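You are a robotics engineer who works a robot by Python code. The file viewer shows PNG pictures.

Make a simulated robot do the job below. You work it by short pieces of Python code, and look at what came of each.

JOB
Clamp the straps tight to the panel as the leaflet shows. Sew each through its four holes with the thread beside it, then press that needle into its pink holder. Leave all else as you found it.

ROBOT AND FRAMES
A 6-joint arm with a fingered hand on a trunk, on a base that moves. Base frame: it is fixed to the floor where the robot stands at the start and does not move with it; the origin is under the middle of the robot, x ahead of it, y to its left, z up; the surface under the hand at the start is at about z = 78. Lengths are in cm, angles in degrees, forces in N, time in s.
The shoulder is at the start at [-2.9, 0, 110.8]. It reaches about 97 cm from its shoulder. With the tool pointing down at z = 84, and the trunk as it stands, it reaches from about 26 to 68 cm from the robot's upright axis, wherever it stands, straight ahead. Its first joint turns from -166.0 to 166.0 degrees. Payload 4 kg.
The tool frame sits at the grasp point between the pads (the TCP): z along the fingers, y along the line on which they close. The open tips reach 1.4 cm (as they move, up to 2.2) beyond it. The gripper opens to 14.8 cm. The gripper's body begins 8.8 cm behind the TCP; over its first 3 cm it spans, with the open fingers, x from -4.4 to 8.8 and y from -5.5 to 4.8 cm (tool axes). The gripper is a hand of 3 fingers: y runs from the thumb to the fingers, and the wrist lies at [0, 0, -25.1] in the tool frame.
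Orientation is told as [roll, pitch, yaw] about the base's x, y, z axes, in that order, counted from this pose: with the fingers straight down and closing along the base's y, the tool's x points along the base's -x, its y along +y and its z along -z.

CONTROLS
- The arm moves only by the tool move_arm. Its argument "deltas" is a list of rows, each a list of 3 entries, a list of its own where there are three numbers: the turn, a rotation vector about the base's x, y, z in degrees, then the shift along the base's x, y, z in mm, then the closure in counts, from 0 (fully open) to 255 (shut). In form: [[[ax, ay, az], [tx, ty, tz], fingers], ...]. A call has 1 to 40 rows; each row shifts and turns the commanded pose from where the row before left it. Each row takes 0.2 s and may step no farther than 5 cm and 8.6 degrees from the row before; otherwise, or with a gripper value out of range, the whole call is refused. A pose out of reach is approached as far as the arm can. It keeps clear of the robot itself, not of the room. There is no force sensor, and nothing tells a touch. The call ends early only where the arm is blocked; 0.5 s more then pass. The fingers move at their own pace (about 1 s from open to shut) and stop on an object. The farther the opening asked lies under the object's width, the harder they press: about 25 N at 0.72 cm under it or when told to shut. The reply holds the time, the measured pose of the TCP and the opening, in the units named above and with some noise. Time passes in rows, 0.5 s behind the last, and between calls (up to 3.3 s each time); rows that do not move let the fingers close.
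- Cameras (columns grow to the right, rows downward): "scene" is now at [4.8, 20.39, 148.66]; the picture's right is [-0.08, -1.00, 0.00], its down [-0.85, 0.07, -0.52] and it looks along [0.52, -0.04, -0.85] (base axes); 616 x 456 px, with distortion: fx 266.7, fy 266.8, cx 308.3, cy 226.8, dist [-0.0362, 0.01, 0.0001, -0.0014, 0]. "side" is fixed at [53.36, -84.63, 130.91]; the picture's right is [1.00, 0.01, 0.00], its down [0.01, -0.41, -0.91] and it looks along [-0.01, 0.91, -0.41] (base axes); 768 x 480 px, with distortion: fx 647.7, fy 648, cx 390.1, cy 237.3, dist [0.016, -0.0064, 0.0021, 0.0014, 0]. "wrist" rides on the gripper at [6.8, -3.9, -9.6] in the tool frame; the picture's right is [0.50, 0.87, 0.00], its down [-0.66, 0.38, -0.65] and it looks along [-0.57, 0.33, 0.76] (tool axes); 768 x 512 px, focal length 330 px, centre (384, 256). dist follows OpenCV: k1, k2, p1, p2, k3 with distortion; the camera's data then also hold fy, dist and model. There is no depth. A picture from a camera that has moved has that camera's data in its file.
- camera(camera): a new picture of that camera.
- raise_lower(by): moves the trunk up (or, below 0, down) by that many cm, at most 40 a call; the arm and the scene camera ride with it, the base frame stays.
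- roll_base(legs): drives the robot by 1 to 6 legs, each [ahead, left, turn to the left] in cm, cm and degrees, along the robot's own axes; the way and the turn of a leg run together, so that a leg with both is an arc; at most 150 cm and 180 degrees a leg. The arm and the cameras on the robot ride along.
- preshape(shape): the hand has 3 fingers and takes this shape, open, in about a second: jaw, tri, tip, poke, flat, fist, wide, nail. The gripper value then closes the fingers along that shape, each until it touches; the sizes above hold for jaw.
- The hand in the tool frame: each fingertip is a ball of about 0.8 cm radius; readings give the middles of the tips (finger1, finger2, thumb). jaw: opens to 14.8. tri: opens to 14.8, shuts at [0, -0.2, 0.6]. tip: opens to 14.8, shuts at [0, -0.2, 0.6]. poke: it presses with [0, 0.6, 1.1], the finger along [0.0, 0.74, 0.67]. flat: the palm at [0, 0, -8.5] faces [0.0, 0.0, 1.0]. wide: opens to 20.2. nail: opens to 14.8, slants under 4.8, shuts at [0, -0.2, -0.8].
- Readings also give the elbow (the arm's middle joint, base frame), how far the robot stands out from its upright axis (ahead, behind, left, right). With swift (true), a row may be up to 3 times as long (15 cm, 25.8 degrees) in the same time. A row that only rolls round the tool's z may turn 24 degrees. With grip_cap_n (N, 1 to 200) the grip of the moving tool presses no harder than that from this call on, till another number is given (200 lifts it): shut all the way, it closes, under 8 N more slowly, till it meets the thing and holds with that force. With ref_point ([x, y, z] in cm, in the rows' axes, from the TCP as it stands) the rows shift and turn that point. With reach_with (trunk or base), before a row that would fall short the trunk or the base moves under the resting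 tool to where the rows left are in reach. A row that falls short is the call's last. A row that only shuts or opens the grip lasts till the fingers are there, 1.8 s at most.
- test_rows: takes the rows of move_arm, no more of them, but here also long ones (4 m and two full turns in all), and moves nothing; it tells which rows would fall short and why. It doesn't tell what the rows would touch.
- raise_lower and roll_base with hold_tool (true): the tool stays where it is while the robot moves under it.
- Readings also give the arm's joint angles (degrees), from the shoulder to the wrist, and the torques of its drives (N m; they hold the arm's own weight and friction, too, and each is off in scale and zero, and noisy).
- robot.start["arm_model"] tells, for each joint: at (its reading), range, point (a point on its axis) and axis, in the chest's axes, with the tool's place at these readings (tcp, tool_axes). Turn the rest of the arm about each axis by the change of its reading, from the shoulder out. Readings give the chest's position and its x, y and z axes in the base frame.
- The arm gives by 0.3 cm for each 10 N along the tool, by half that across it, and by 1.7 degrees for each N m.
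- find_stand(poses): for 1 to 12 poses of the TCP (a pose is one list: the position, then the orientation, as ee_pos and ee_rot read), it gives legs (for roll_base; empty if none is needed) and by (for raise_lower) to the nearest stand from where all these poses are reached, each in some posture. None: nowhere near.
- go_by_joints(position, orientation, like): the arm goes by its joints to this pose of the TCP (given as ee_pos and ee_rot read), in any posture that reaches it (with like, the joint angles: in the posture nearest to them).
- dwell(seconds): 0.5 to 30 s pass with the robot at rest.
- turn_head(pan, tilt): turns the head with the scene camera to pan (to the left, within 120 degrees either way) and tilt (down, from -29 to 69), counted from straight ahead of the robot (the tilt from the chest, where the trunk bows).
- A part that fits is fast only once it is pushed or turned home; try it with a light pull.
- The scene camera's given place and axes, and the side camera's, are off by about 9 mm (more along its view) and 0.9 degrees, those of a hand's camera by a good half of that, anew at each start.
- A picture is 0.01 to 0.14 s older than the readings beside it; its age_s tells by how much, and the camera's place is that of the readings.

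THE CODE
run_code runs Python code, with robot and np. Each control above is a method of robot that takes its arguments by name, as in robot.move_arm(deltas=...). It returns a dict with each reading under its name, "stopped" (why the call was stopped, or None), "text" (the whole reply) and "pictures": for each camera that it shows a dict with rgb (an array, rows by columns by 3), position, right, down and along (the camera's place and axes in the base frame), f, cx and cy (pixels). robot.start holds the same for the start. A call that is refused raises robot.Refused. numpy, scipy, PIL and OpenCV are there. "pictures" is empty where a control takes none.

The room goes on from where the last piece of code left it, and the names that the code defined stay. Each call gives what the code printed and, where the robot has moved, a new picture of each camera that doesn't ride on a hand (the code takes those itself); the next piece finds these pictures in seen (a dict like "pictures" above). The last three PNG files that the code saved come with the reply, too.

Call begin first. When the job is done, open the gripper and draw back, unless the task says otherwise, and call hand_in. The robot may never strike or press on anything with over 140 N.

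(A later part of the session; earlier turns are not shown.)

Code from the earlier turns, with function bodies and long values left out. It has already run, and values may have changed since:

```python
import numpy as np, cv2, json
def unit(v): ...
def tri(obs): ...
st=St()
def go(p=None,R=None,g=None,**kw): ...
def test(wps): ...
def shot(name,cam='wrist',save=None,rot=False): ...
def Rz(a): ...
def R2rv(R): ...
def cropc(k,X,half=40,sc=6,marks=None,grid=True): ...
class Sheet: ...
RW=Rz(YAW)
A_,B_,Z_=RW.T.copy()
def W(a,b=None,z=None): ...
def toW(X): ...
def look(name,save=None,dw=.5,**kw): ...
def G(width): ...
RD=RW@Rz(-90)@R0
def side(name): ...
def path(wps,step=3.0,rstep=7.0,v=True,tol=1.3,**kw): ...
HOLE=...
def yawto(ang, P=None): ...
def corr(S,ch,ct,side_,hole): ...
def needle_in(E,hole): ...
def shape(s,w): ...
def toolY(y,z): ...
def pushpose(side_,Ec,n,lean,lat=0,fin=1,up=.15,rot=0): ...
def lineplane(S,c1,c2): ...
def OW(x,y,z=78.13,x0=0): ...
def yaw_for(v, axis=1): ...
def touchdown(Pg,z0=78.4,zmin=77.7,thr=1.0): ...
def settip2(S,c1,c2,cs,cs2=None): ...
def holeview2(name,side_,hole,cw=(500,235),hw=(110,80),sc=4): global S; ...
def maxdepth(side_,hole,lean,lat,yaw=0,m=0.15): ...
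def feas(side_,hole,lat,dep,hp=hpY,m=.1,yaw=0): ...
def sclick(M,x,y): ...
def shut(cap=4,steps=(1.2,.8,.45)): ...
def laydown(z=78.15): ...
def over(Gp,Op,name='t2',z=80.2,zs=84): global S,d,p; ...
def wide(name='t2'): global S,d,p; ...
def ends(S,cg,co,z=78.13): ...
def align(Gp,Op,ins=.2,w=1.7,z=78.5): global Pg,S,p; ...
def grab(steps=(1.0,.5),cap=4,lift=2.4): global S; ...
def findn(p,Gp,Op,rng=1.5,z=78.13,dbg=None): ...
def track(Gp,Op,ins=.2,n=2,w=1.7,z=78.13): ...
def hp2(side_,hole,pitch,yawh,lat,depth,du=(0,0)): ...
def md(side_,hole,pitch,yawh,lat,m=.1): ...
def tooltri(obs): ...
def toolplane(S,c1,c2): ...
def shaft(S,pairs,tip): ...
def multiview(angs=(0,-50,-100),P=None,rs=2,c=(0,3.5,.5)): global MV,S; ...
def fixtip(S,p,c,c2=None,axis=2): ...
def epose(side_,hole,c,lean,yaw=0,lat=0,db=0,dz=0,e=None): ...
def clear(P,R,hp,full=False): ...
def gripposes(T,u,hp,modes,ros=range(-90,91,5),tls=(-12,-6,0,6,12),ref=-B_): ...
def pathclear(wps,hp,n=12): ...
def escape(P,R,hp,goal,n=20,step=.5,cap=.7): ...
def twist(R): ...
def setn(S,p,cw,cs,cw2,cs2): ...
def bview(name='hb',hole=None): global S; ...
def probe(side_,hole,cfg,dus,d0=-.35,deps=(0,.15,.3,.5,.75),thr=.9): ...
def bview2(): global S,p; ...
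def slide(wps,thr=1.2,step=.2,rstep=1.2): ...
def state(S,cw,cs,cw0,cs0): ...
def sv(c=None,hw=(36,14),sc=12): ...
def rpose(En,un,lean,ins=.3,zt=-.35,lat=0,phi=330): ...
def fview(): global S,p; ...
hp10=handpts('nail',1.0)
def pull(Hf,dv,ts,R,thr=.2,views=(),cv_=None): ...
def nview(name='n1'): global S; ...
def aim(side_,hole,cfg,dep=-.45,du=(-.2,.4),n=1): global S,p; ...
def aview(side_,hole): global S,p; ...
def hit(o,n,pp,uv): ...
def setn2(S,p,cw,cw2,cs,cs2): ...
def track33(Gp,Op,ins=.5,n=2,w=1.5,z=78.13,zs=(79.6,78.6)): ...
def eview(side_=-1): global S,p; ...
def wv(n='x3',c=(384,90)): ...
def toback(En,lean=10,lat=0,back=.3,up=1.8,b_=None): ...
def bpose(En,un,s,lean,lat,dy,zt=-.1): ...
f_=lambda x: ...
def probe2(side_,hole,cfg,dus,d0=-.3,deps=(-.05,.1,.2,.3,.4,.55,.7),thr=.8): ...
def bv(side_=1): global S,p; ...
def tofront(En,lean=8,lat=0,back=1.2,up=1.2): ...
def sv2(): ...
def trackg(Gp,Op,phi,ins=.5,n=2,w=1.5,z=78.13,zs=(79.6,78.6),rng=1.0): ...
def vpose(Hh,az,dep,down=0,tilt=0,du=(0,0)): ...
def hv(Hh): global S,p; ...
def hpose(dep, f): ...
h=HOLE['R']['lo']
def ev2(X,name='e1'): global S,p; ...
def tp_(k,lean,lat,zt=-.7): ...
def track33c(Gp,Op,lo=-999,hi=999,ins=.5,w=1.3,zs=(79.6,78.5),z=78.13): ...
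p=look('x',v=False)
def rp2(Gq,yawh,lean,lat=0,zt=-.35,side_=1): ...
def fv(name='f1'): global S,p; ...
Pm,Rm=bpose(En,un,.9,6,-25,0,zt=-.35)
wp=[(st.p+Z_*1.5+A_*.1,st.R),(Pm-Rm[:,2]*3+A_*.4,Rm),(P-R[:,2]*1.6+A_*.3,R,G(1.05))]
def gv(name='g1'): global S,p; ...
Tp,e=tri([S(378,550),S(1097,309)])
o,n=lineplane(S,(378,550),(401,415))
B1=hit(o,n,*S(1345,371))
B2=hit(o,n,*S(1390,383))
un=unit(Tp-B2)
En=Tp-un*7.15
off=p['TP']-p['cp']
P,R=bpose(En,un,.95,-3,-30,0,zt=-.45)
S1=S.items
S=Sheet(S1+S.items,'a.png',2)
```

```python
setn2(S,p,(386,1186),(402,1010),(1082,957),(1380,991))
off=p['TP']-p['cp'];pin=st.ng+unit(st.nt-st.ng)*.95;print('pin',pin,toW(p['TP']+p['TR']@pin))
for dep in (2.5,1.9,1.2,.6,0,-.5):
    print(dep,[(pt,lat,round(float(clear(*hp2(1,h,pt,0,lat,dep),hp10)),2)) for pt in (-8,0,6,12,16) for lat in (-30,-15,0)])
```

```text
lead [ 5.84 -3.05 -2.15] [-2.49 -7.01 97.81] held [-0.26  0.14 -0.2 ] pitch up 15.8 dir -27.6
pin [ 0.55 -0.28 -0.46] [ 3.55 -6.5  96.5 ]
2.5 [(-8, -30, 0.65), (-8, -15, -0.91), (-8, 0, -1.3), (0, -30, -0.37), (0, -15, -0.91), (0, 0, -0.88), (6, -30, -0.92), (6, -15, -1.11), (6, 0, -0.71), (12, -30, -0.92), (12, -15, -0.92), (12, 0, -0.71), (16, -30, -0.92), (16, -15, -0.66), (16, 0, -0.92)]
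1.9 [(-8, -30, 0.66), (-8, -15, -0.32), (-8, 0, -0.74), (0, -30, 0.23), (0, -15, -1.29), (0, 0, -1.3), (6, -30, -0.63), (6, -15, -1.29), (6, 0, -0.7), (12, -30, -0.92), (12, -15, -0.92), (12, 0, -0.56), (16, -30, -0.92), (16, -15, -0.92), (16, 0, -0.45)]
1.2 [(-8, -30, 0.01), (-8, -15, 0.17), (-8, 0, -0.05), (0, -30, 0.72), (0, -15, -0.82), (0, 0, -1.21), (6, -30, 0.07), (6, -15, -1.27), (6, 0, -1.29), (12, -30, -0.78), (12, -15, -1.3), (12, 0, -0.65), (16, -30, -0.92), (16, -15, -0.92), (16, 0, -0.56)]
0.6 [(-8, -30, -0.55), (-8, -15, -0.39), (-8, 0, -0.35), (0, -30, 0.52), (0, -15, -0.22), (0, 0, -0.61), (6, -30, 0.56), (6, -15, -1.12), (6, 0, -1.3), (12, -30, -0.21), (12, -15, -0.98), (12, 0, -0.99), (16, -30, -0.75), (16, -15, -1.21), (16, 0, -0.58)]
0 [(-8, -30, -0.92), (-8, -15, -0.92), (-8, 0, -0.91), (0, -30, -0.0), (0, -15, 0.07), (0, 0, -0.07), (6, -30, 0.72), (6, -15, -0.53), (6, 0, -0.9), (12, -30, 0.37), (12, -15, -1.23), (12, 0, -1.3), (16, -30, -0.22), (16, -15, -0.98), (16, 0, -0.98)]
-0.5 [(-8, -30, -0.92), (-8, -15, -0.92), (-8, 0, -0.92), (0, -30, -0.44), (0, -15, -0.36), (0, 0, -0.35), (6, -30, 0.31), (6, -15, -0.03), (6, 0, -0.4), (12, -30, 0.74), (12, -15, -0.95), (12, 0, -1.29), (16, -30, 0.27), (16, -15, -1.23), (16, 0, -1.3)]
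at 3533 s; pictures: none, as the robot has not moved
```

```python
wp0=[hp2(1,h,pt,0,-30,dep) for dep,pt in ((2.5,-8),(1.9,-5),(1.2,0),(.6,3.5),(0,7.5),(-.6,12))];print(pathclear(wp0,hp10))
wp=[(P_-off,R_) for P_,R_ in wp0];print(toW(wp[0][0])-toW(st.p),np.degrees(R2rv(wp[0][1]@st.R.T))@RW)
ok=slide(wp,thr=2.0);gv()
```

```text
[np.float64(0.38), np.float64(0.65), np.float64(0.72), np.float64(0.72), np.float64(0.75), np.float64(0.76)]
[ 0.25 -0.42  0.39] [-0.7  -4.3  -4.28]
F6 [0.3, -0.4, -0.5, -0.3, -0.4, -0.6, -0.7, -0.5, -0.2, -0.6, -0.6, -0.7, -0.1, -0.7, -0.6]
4 [-0.19  0.32  0.19] [[0.75, 0.48, -0.88], [-0.64, 0.38, -0.85], [0.04, -0.77, -0.86]]
at 3548 s; pictures: scene, side, a.png
```

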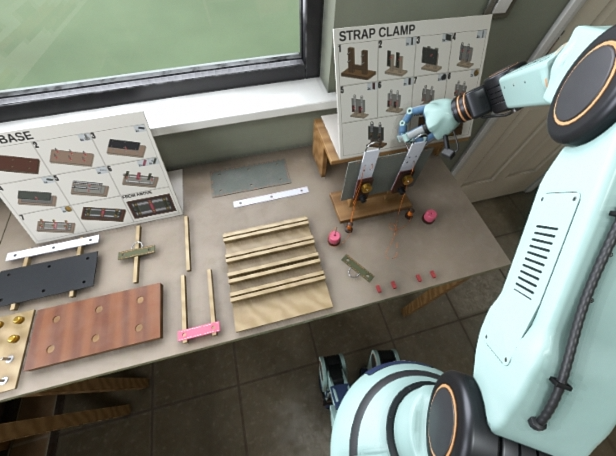

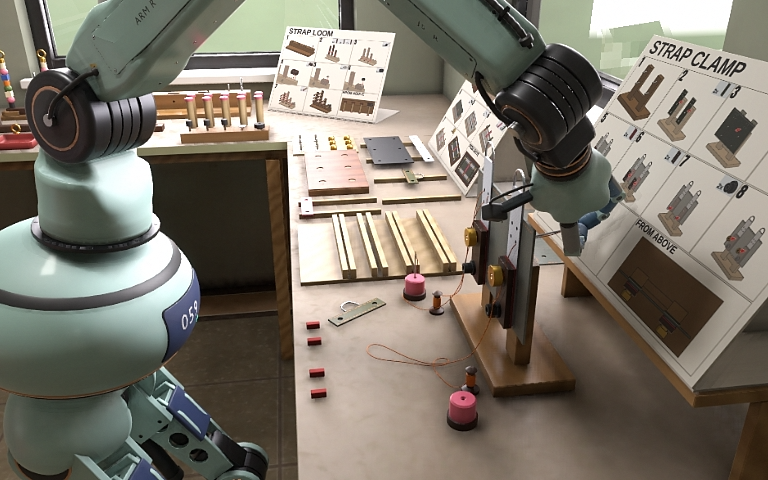

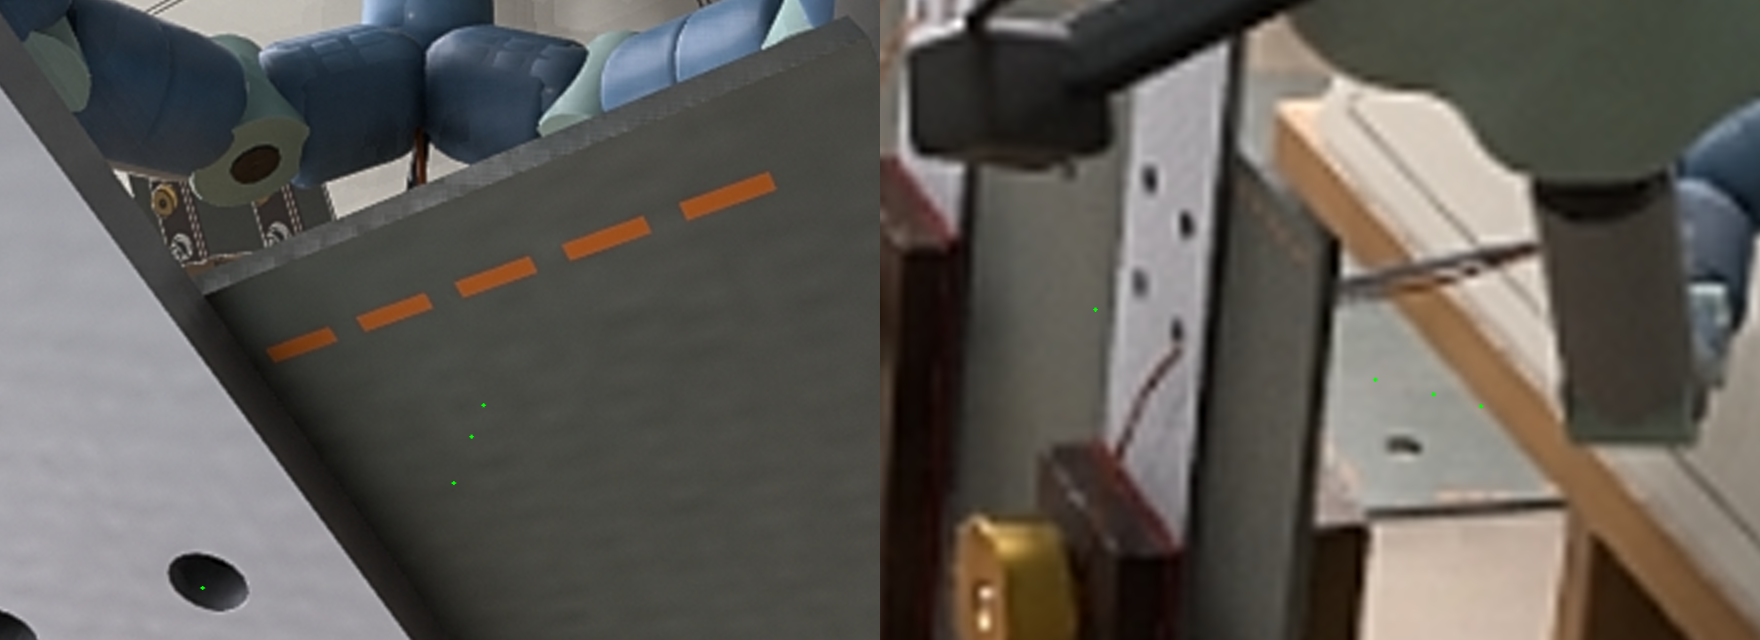

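```python
wp=[(st.p+A_*1.5+Z_*3.5,st.R),(st.p+A_*1.5+Z_*4.5-B_*9,st.R),(W(3,-21,104),Rz(30)@RD),(W(-3,-24,102),Rz(-45)@RD)]
print(pathclear(wp,hp10),test(wp))
if min(pathclear(wp,hp10))>.5:
    path(wp,step=1,rstep=4);d=side('s');ps=shot('sc','scene');p=look('x',v=False)
    S=Sheet([cropc(d,W(-6,-9,90),(110,110),4),cropc(p,(384,200),(220,220),2)],'a.png')
```

```text
[np.float64(0.81), np.float64(1.2), np.float64(1.69), np.float64(6.12)] every row is in reach
fingertips at the last pose, as now bent (base frame): [[69.1, -28.1, 103.1], [68.3, -29.1, 103.1], [67.8, -28.0, 103.1]]
t3561 pos [ 68.25 -28.56 102.25] rot [   0.1   -0.1 -125.2] err [-0.37  0.15  0.25] [-0.14 -0.02  0.25] w 0.13 q [28.5, 35.3, 0.0, 67.4, 4.2, 69.8, 5.4]
at 3562 s; pictures: scene, side, a.png
```

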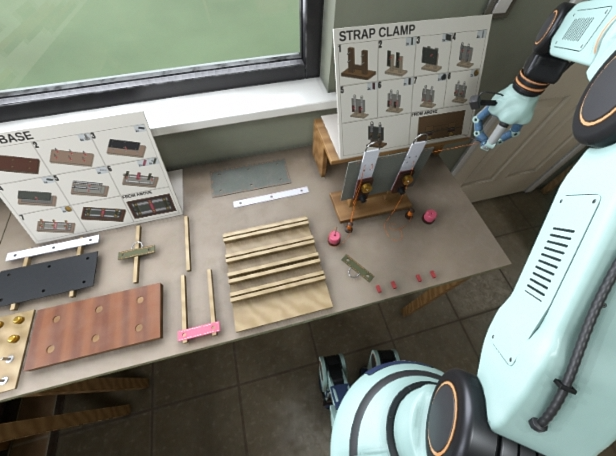

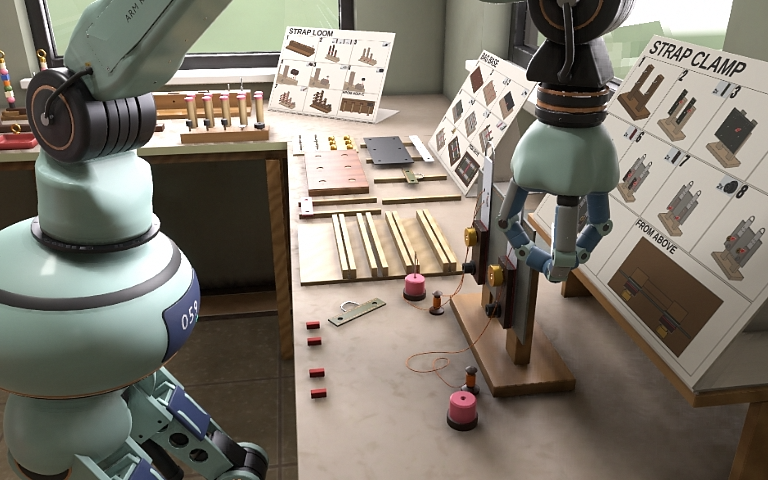

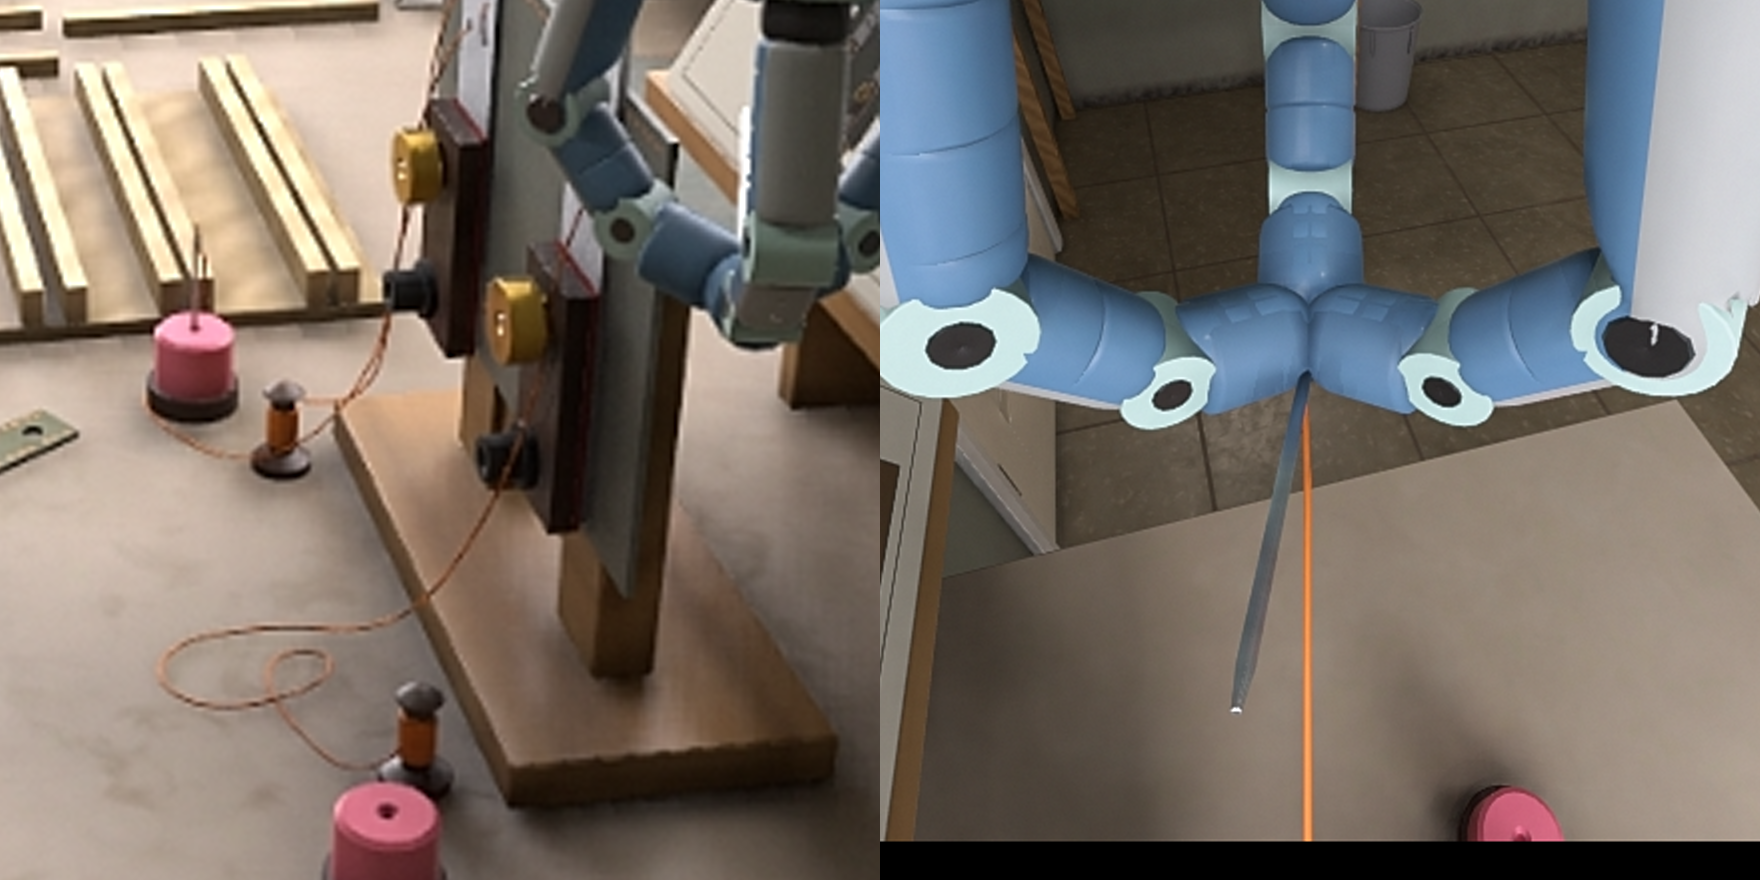

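```python
Eg=W(-.3,-11.5,98);dv=RW@unit([-.65,-.76,.05]);Rp=Rz(-70)@RD
print(test([(Eg+dv*20,Rp),(Eg+dv*35,Rp),(Eg+dv*50,Rp)]))
go(Eg+dv*20,Rp,step=1,v=False);fr=[]
fr=pull(Eg,dv,[22,25,28,31,34,36,38,40],Rp,thr=.22,views=(25,31,36,40),cv_=W(-6,-8,85))
Sheet(fr,'a.png')
```

```text
every row is in reach
fingertips at the last pose, as now bent (base frame): [[43.9, -58.5, 101.6], [42.8, -59.1, 101.6], [42.8, -57.9, 101.6]]
22 [-0.06 -0.08] | 25 [-0.06  0.  ] | 28 [-0.01  0.05] | 31 [-0.07  0.1 ] | 34 [-0.07 -0.01] | 36 [-0.07 -0.12] | 38 [ 0.01 -0.03] | 40 [ 0.05 -0.08] |
at 3577 s; pictures: scene, side, a.png
```

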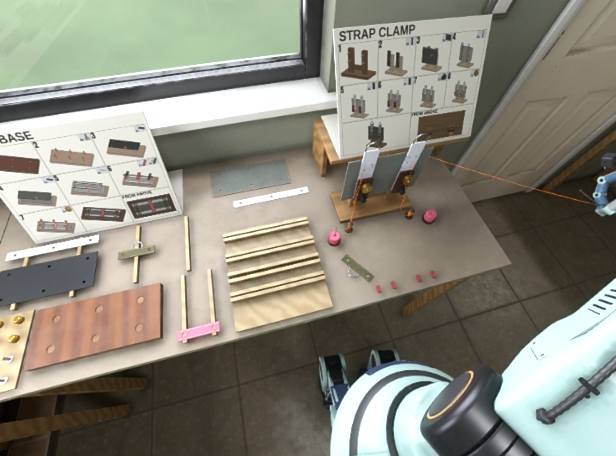

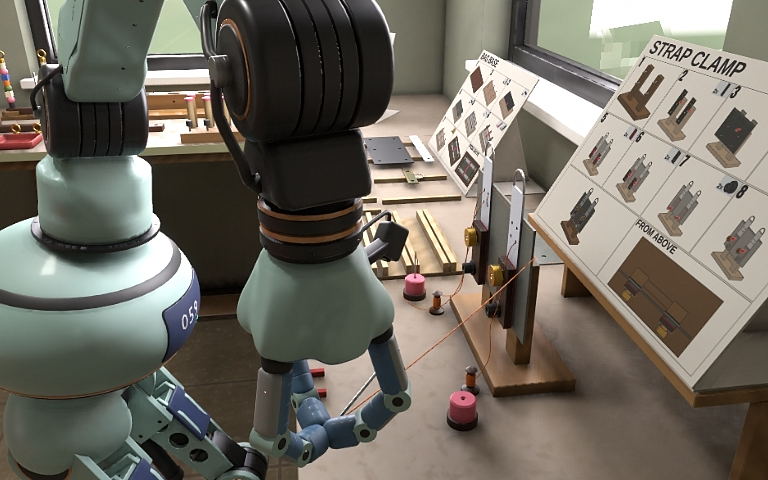

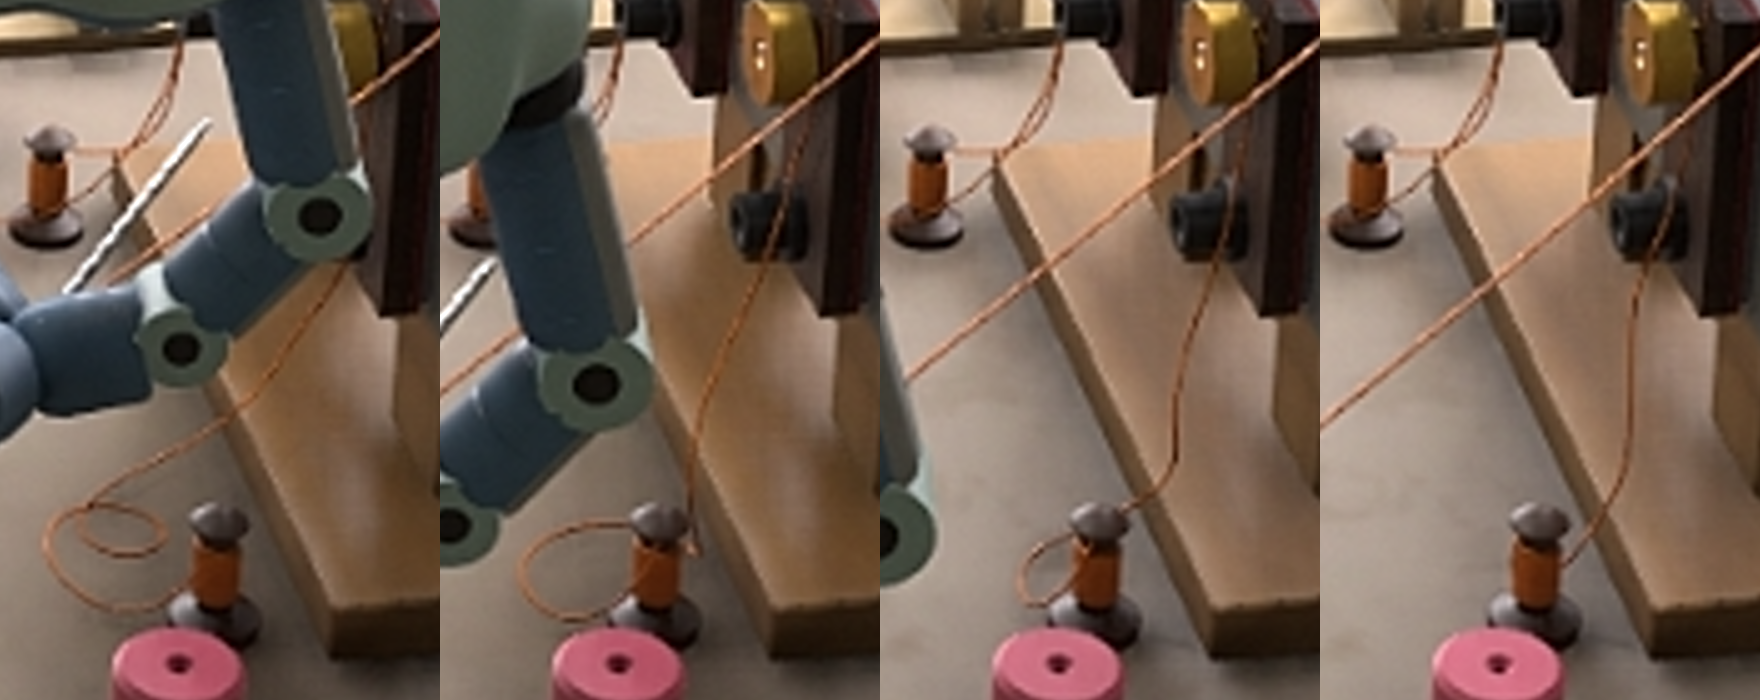

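```python
fr=pull(Eg,dv,[40,40.6,41.2,41.7,42.2],Rp,thr=.18,views=(40.6,41.2,41.7,42.2),cv_=W(-6,-8,87))
Sheet(fr,'a.png')
```

```text
40 [0.01 0.06] | 40.6 [ 0.   -0.08] | 41.2 [-0.06 -0.09] | 41.7 [ 0.   -0.03] | 42.2 [ 0.05 -0.04] |
at 3582 s; pictures: scene, side, a.png
```

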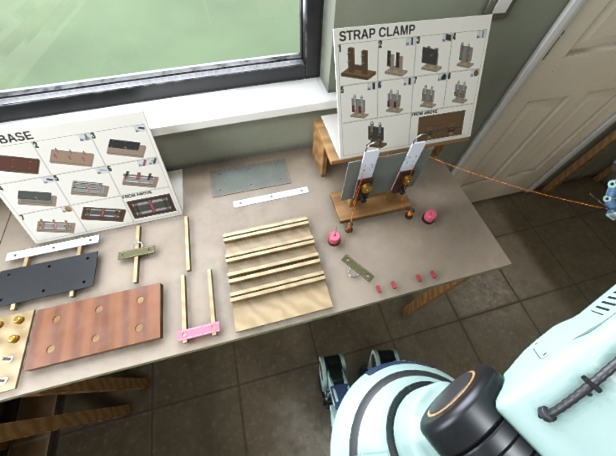

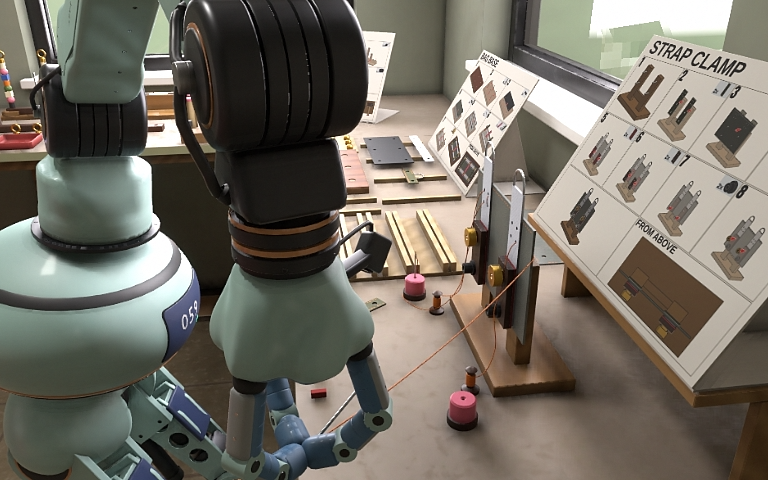

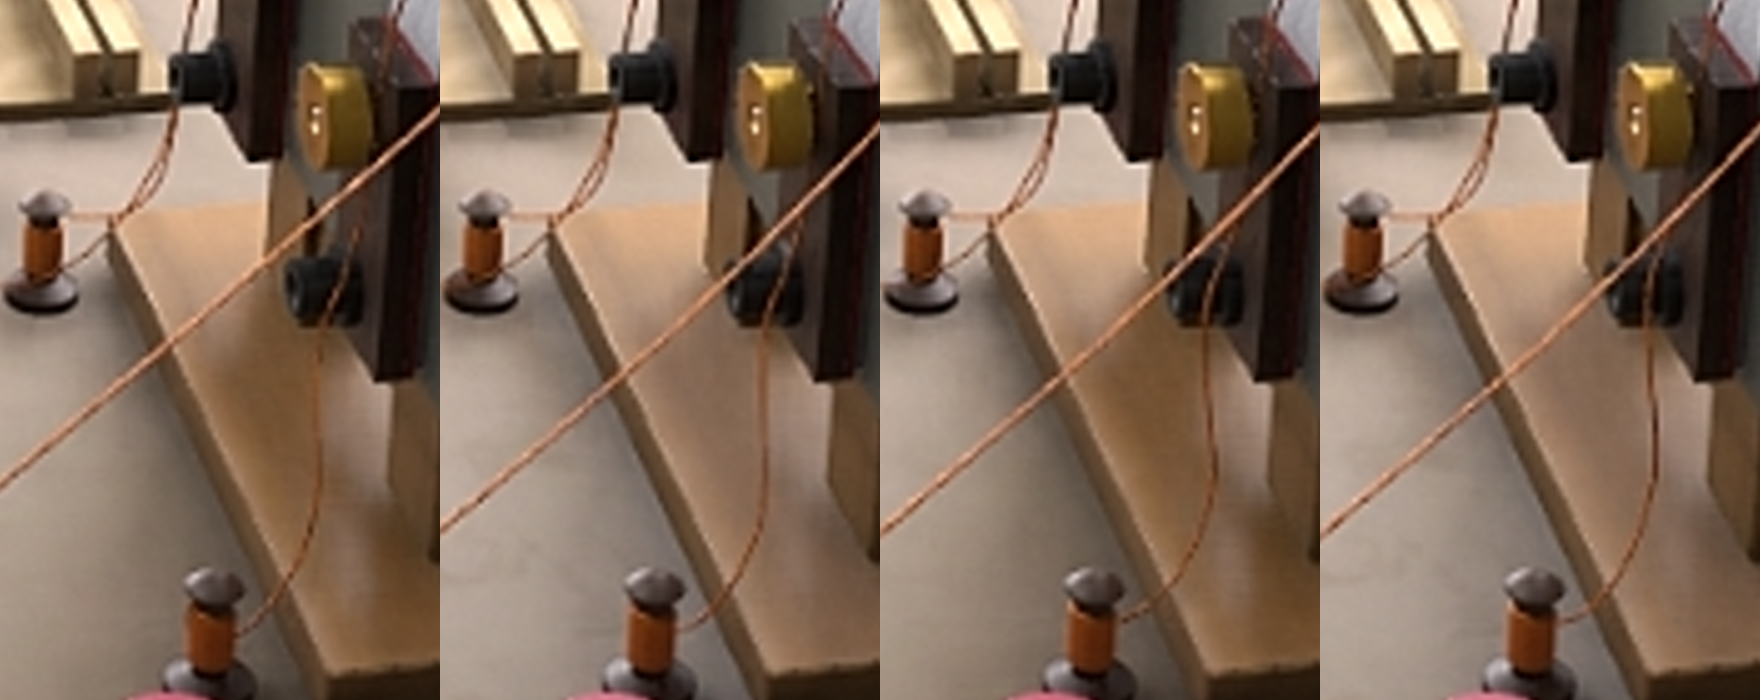

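```python
fr=pull(Eg,dv,[42.2,42.8,43.4,44,44.5,45],Rp,thr=.18,views=(43.4,44,44.5,45),cv_=W(-6,-8,87))
Sheet(fr,'a.png')
```

```text
42.2 [-0.08 -0.01] | 42.8 [-0.03 -0.12] | 43.4 [-0.02 -0.12] | 44 [0.01 0.08] | 44.5 [-0.02 -0.13] | 45 [-0.06  0.06] |
at 3588 s; pictures: scene, side, a.png
```

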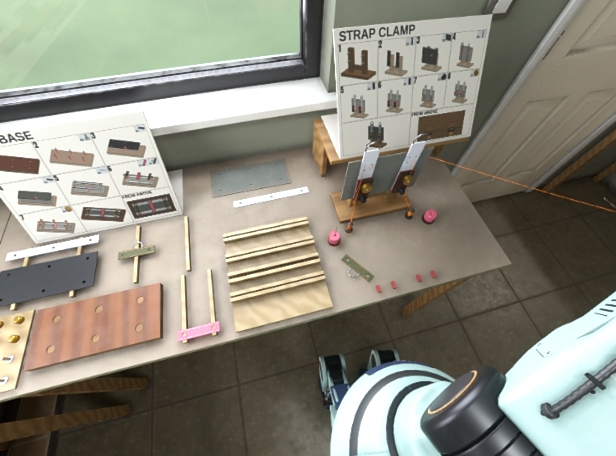

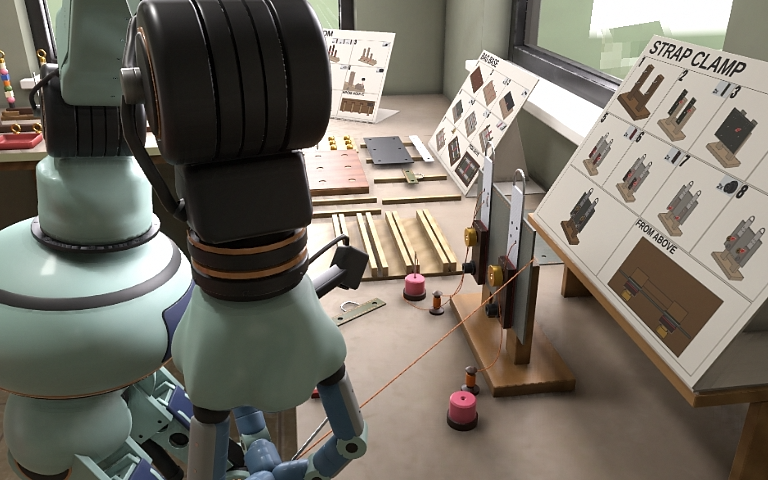

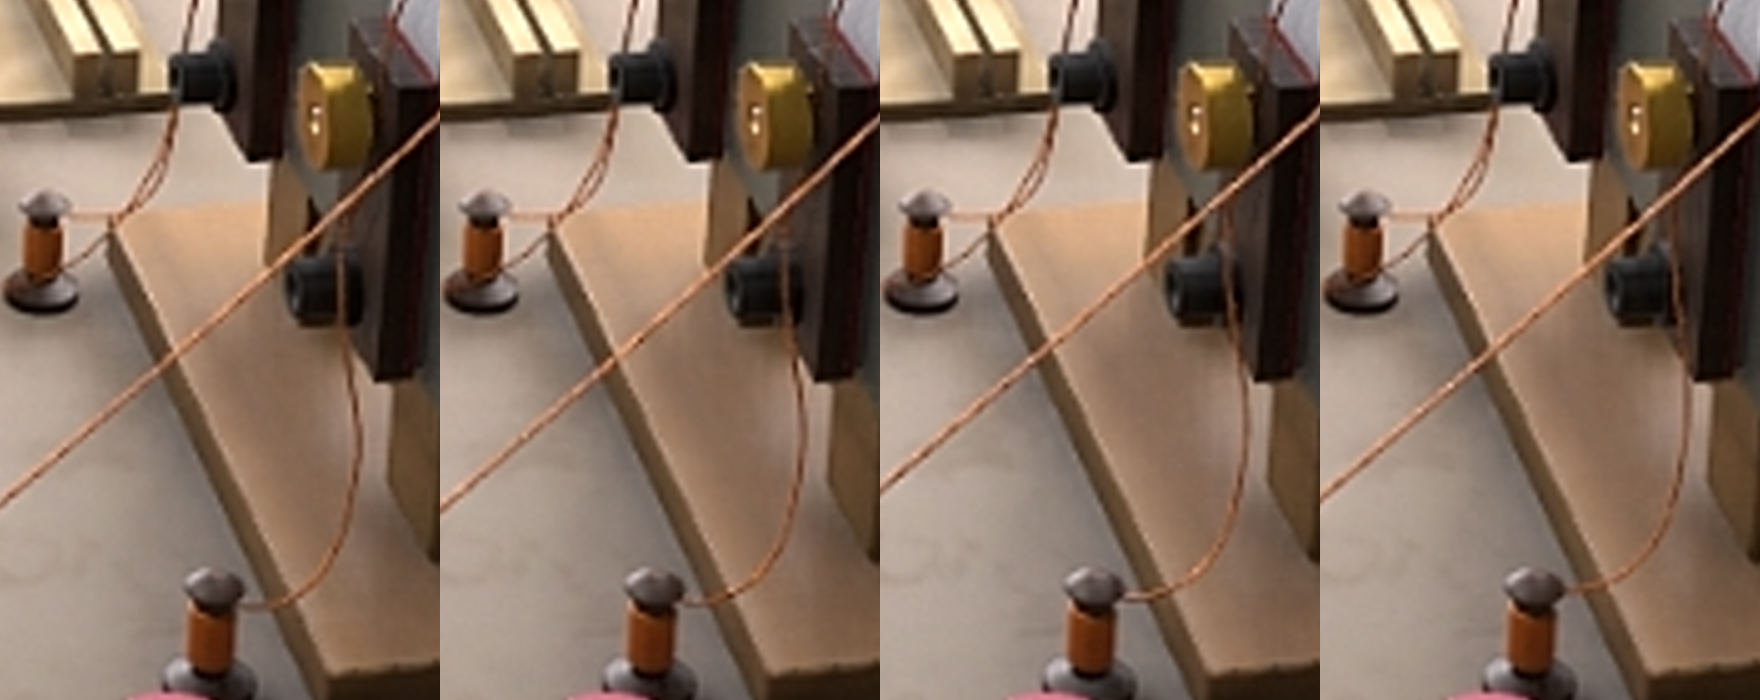

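```python
wp=[(W(-24,-38,94),Rz(-40)@RD),(W(-18,-30,86),Rz(10)@RD),(W(-15,-25.5,81),Rz(55)@RD),(W(-15,-25.5,78.2),Rz(55)@RD)];print(test(wp))
path(wp[:3],step=1.2,rstep=5,v=False);go(wp[3][0],step=.5,v=False);p2=look('t4',v=False)
for w in (.5,1.0,1.5): go(g=G(w),v=False)
go(st.p+Z_*5-A_*1,step=1,v=False);p=look('t5',v=False);d=side('s')
S=Sheet([cropc(p2,(384,200),(293.34,213.34),1.5),cropc(p,(384,200),(293.34,213.34),1.5)],'a.png',2)
```

```text
every row is in reach
fingertips at the last pose, as now bent (base frame): [[56.1, -31.1, 79.2], [57.3, -31.7, 79.2], [56.3, -32.4, 79.2]]
at 3603 s; pictures: scene, side, a.png
```

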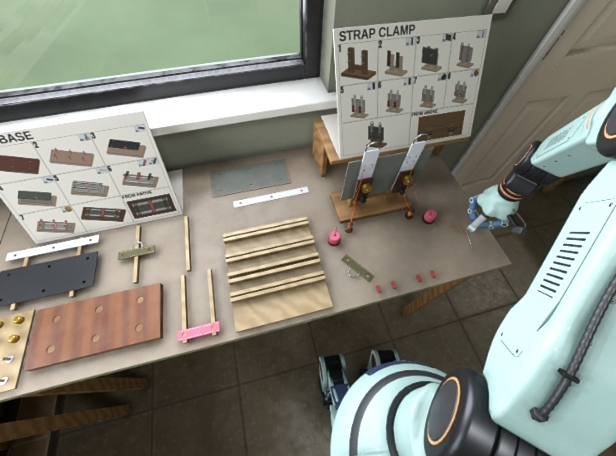

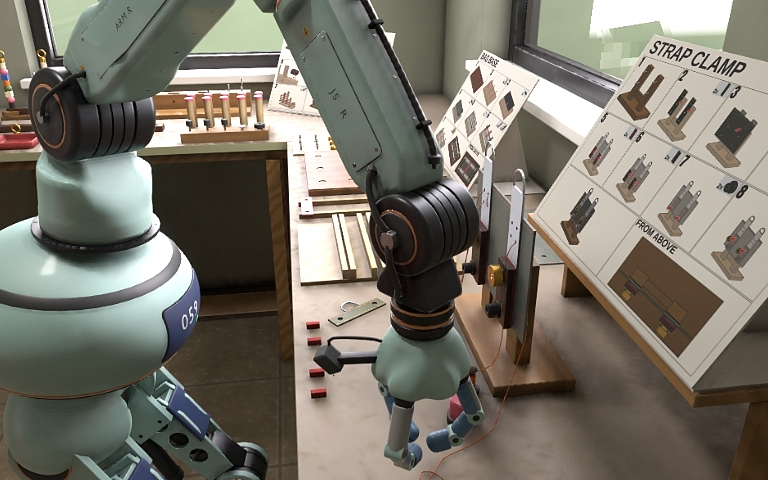

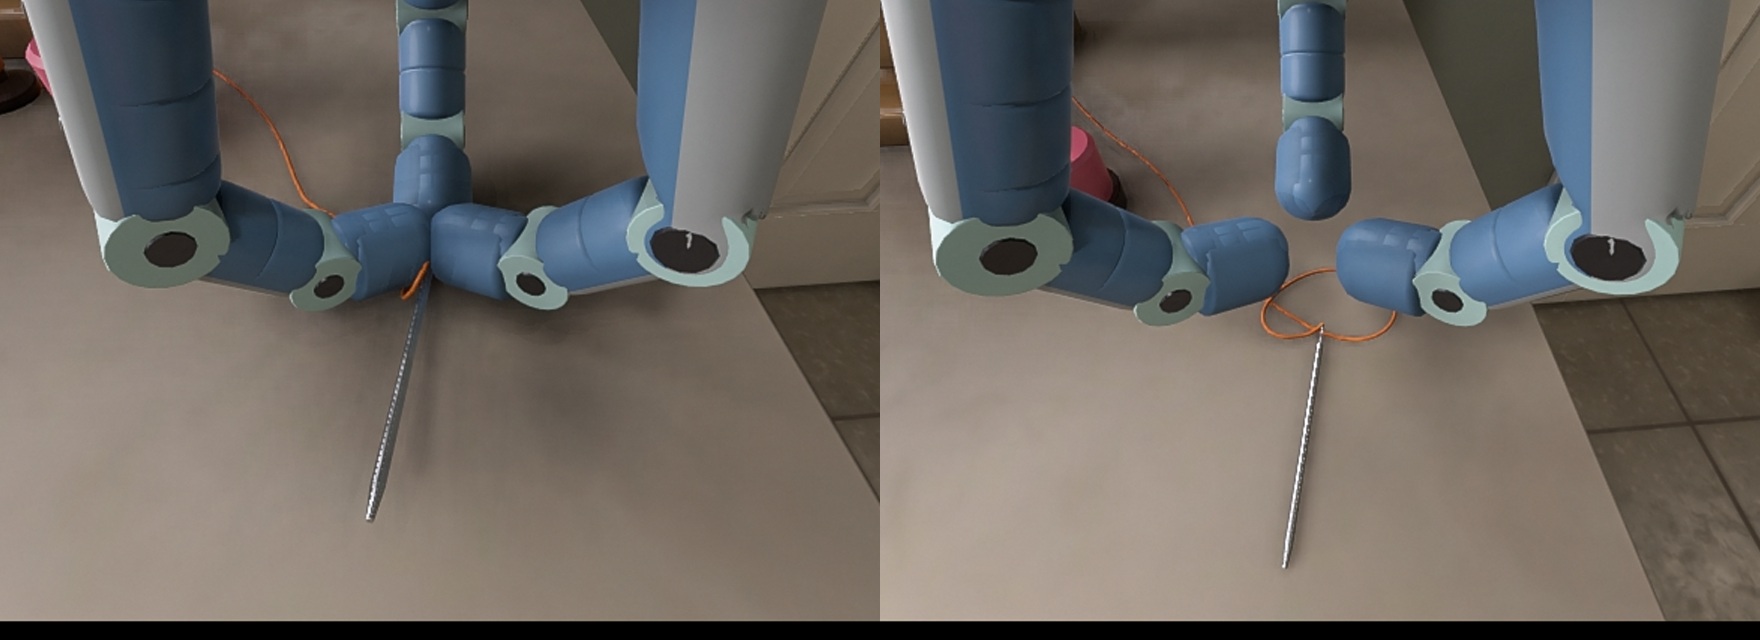

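```python
Gp,Op=ends(S,(1284,568),(1321,328));v=unit(Op-Gp);Op=Gp+v*7.15;yw=yaw_for(v)-120;print(yw)
go(st.p-A_*3+Z_*1,v=False);yawto(yw,np.r_[(Gp+v*.5)[:2],81.5]);st.g=G(1.3)
Gp,Op=track33c(Gp,Op,-190,-60,ins=.55,zs=(79.8,78.6));print(toW(Gp),toW(Op))
p=look('t3',v=False);S=Sheet([cropc(p,(384,160),(220,160),4,marks=[Gp,Op])],'a.png')
```

```text
grip end [-22.42 -23.87  78.13] other [-15.56 -25.42  78.13] len 7.04
-132.7293669798487
findn score 1 dt 0.43 -0.67
findn score 2 dt 0.73 0.90
[-22.06 -22.76  78.13] [-15.34 -25.22  78.13]
at 3617 s; pictures: scene, side, a.png
```

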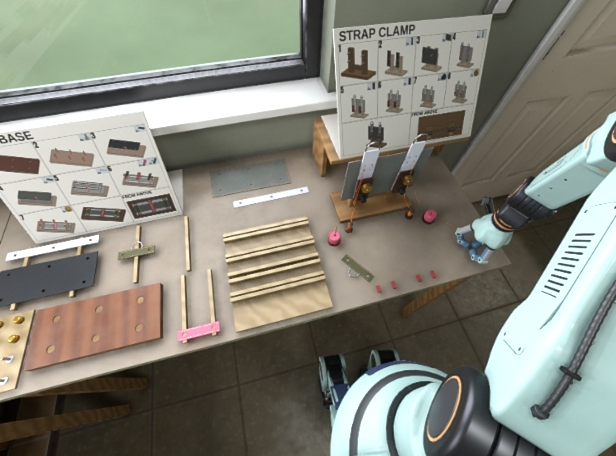

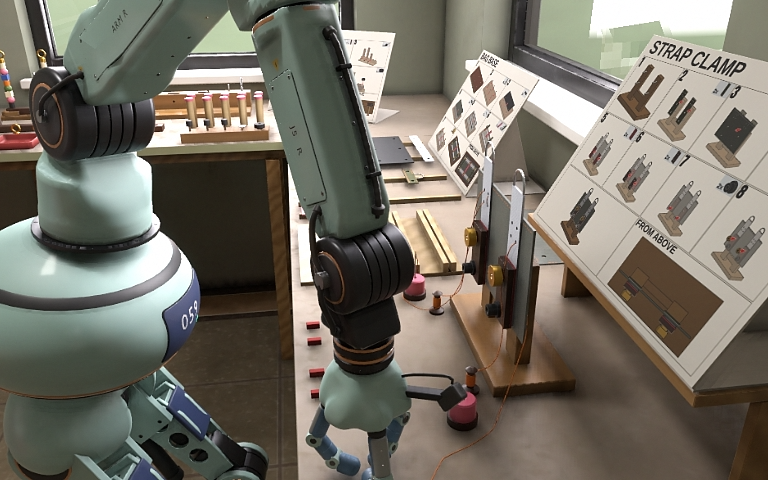

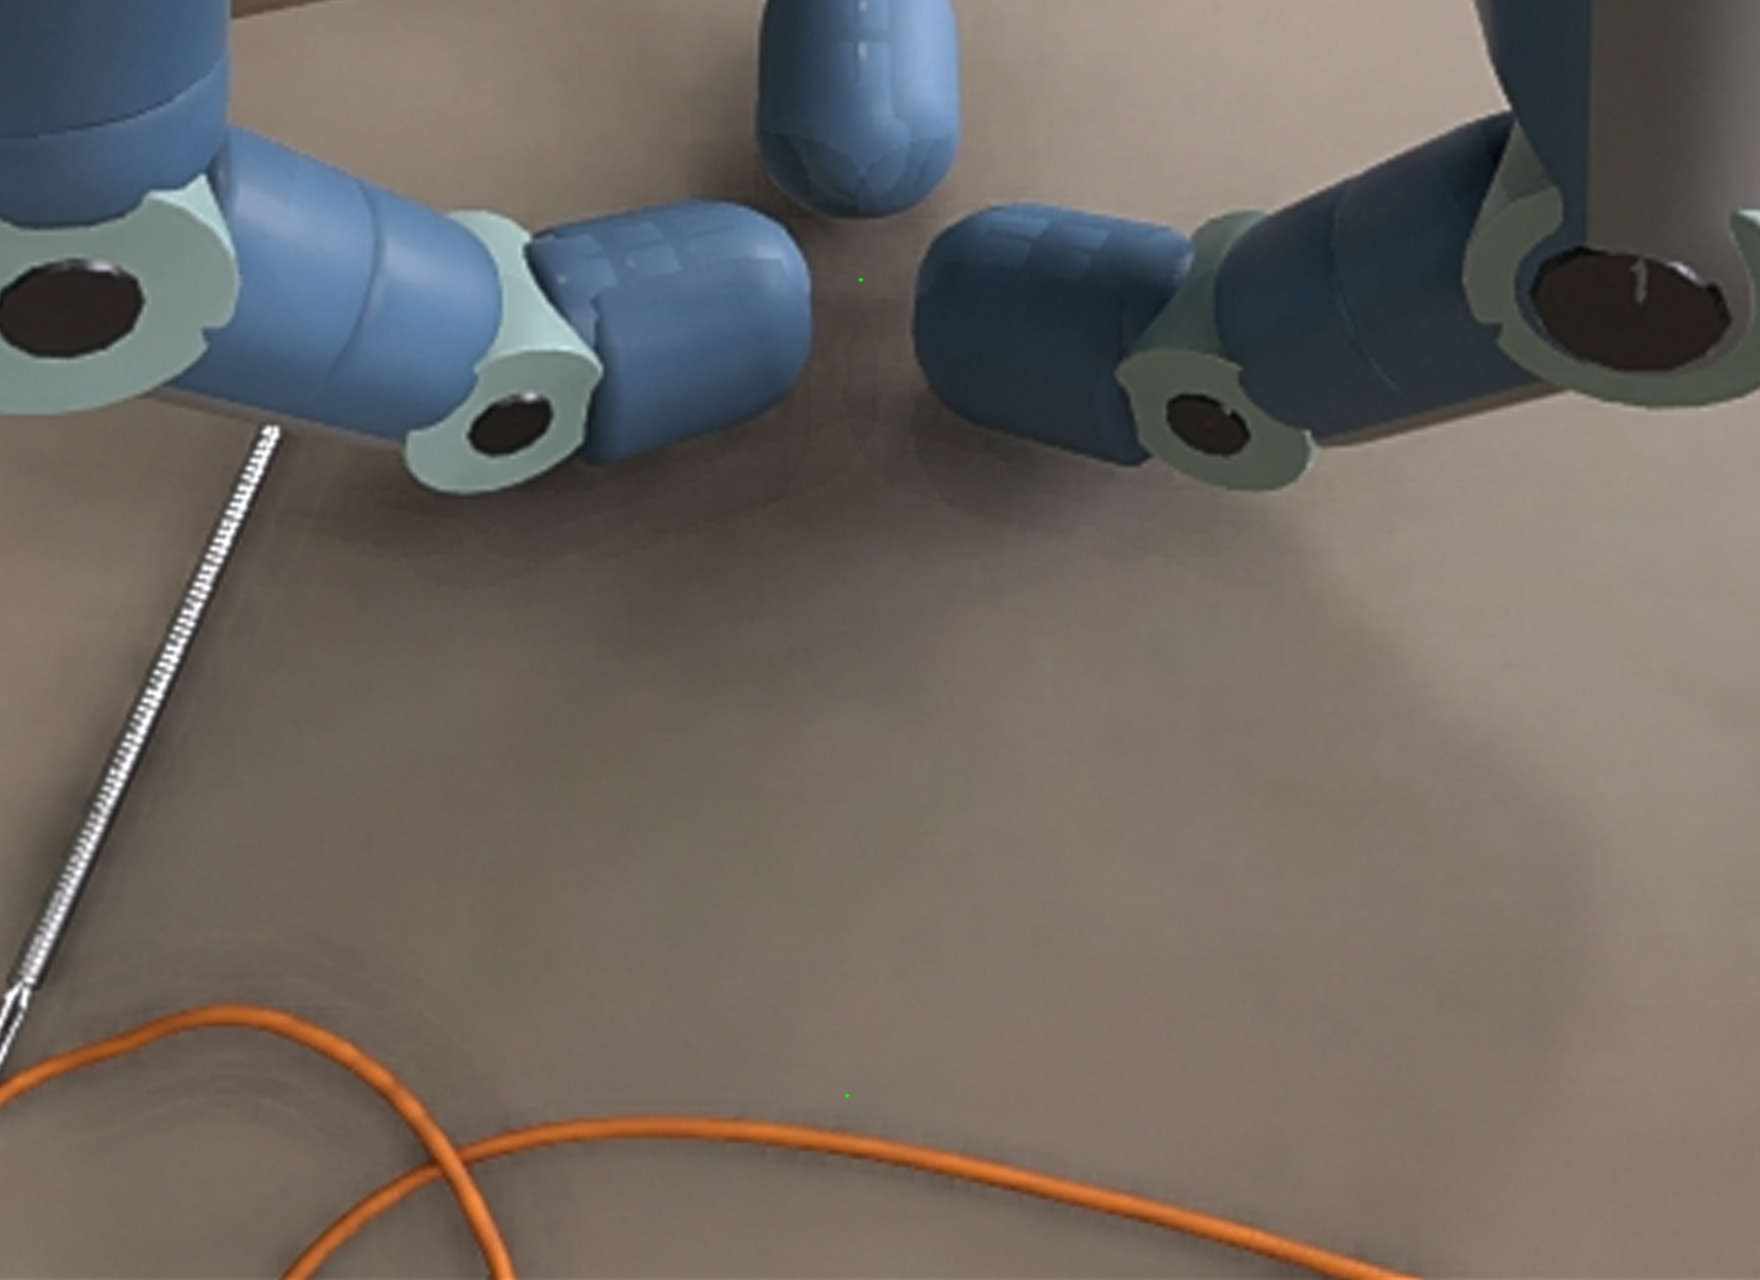

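```python
Sh,Op=ends(S,(272,428),(22,990));v=unit(Op-Sh);Gp=Op-v*6.15;Op=Gp+v*7.15;print(toW(Gp),yaw_for(v)-120)
go(st.p+Z_*1.5,v=False);go(np.r_[(Gp+v*.5)[:2],80.3],Rz(yaw_for(v)-120)@RD,v=False)
p=look('t3',v=False,dw=0);S=Sheet([cropc(p,(384,160),(220,160),4,marks=[Gp,Op])],'a.png')
```

```text
grip end [-22.23 -28.55  78.13] other [-17.92 -30.48  78.13] len 4.72
[-23.53 -27.96  78.13] -144.22048471038346
at 3623 s; pictures: scene, side, a.png
```

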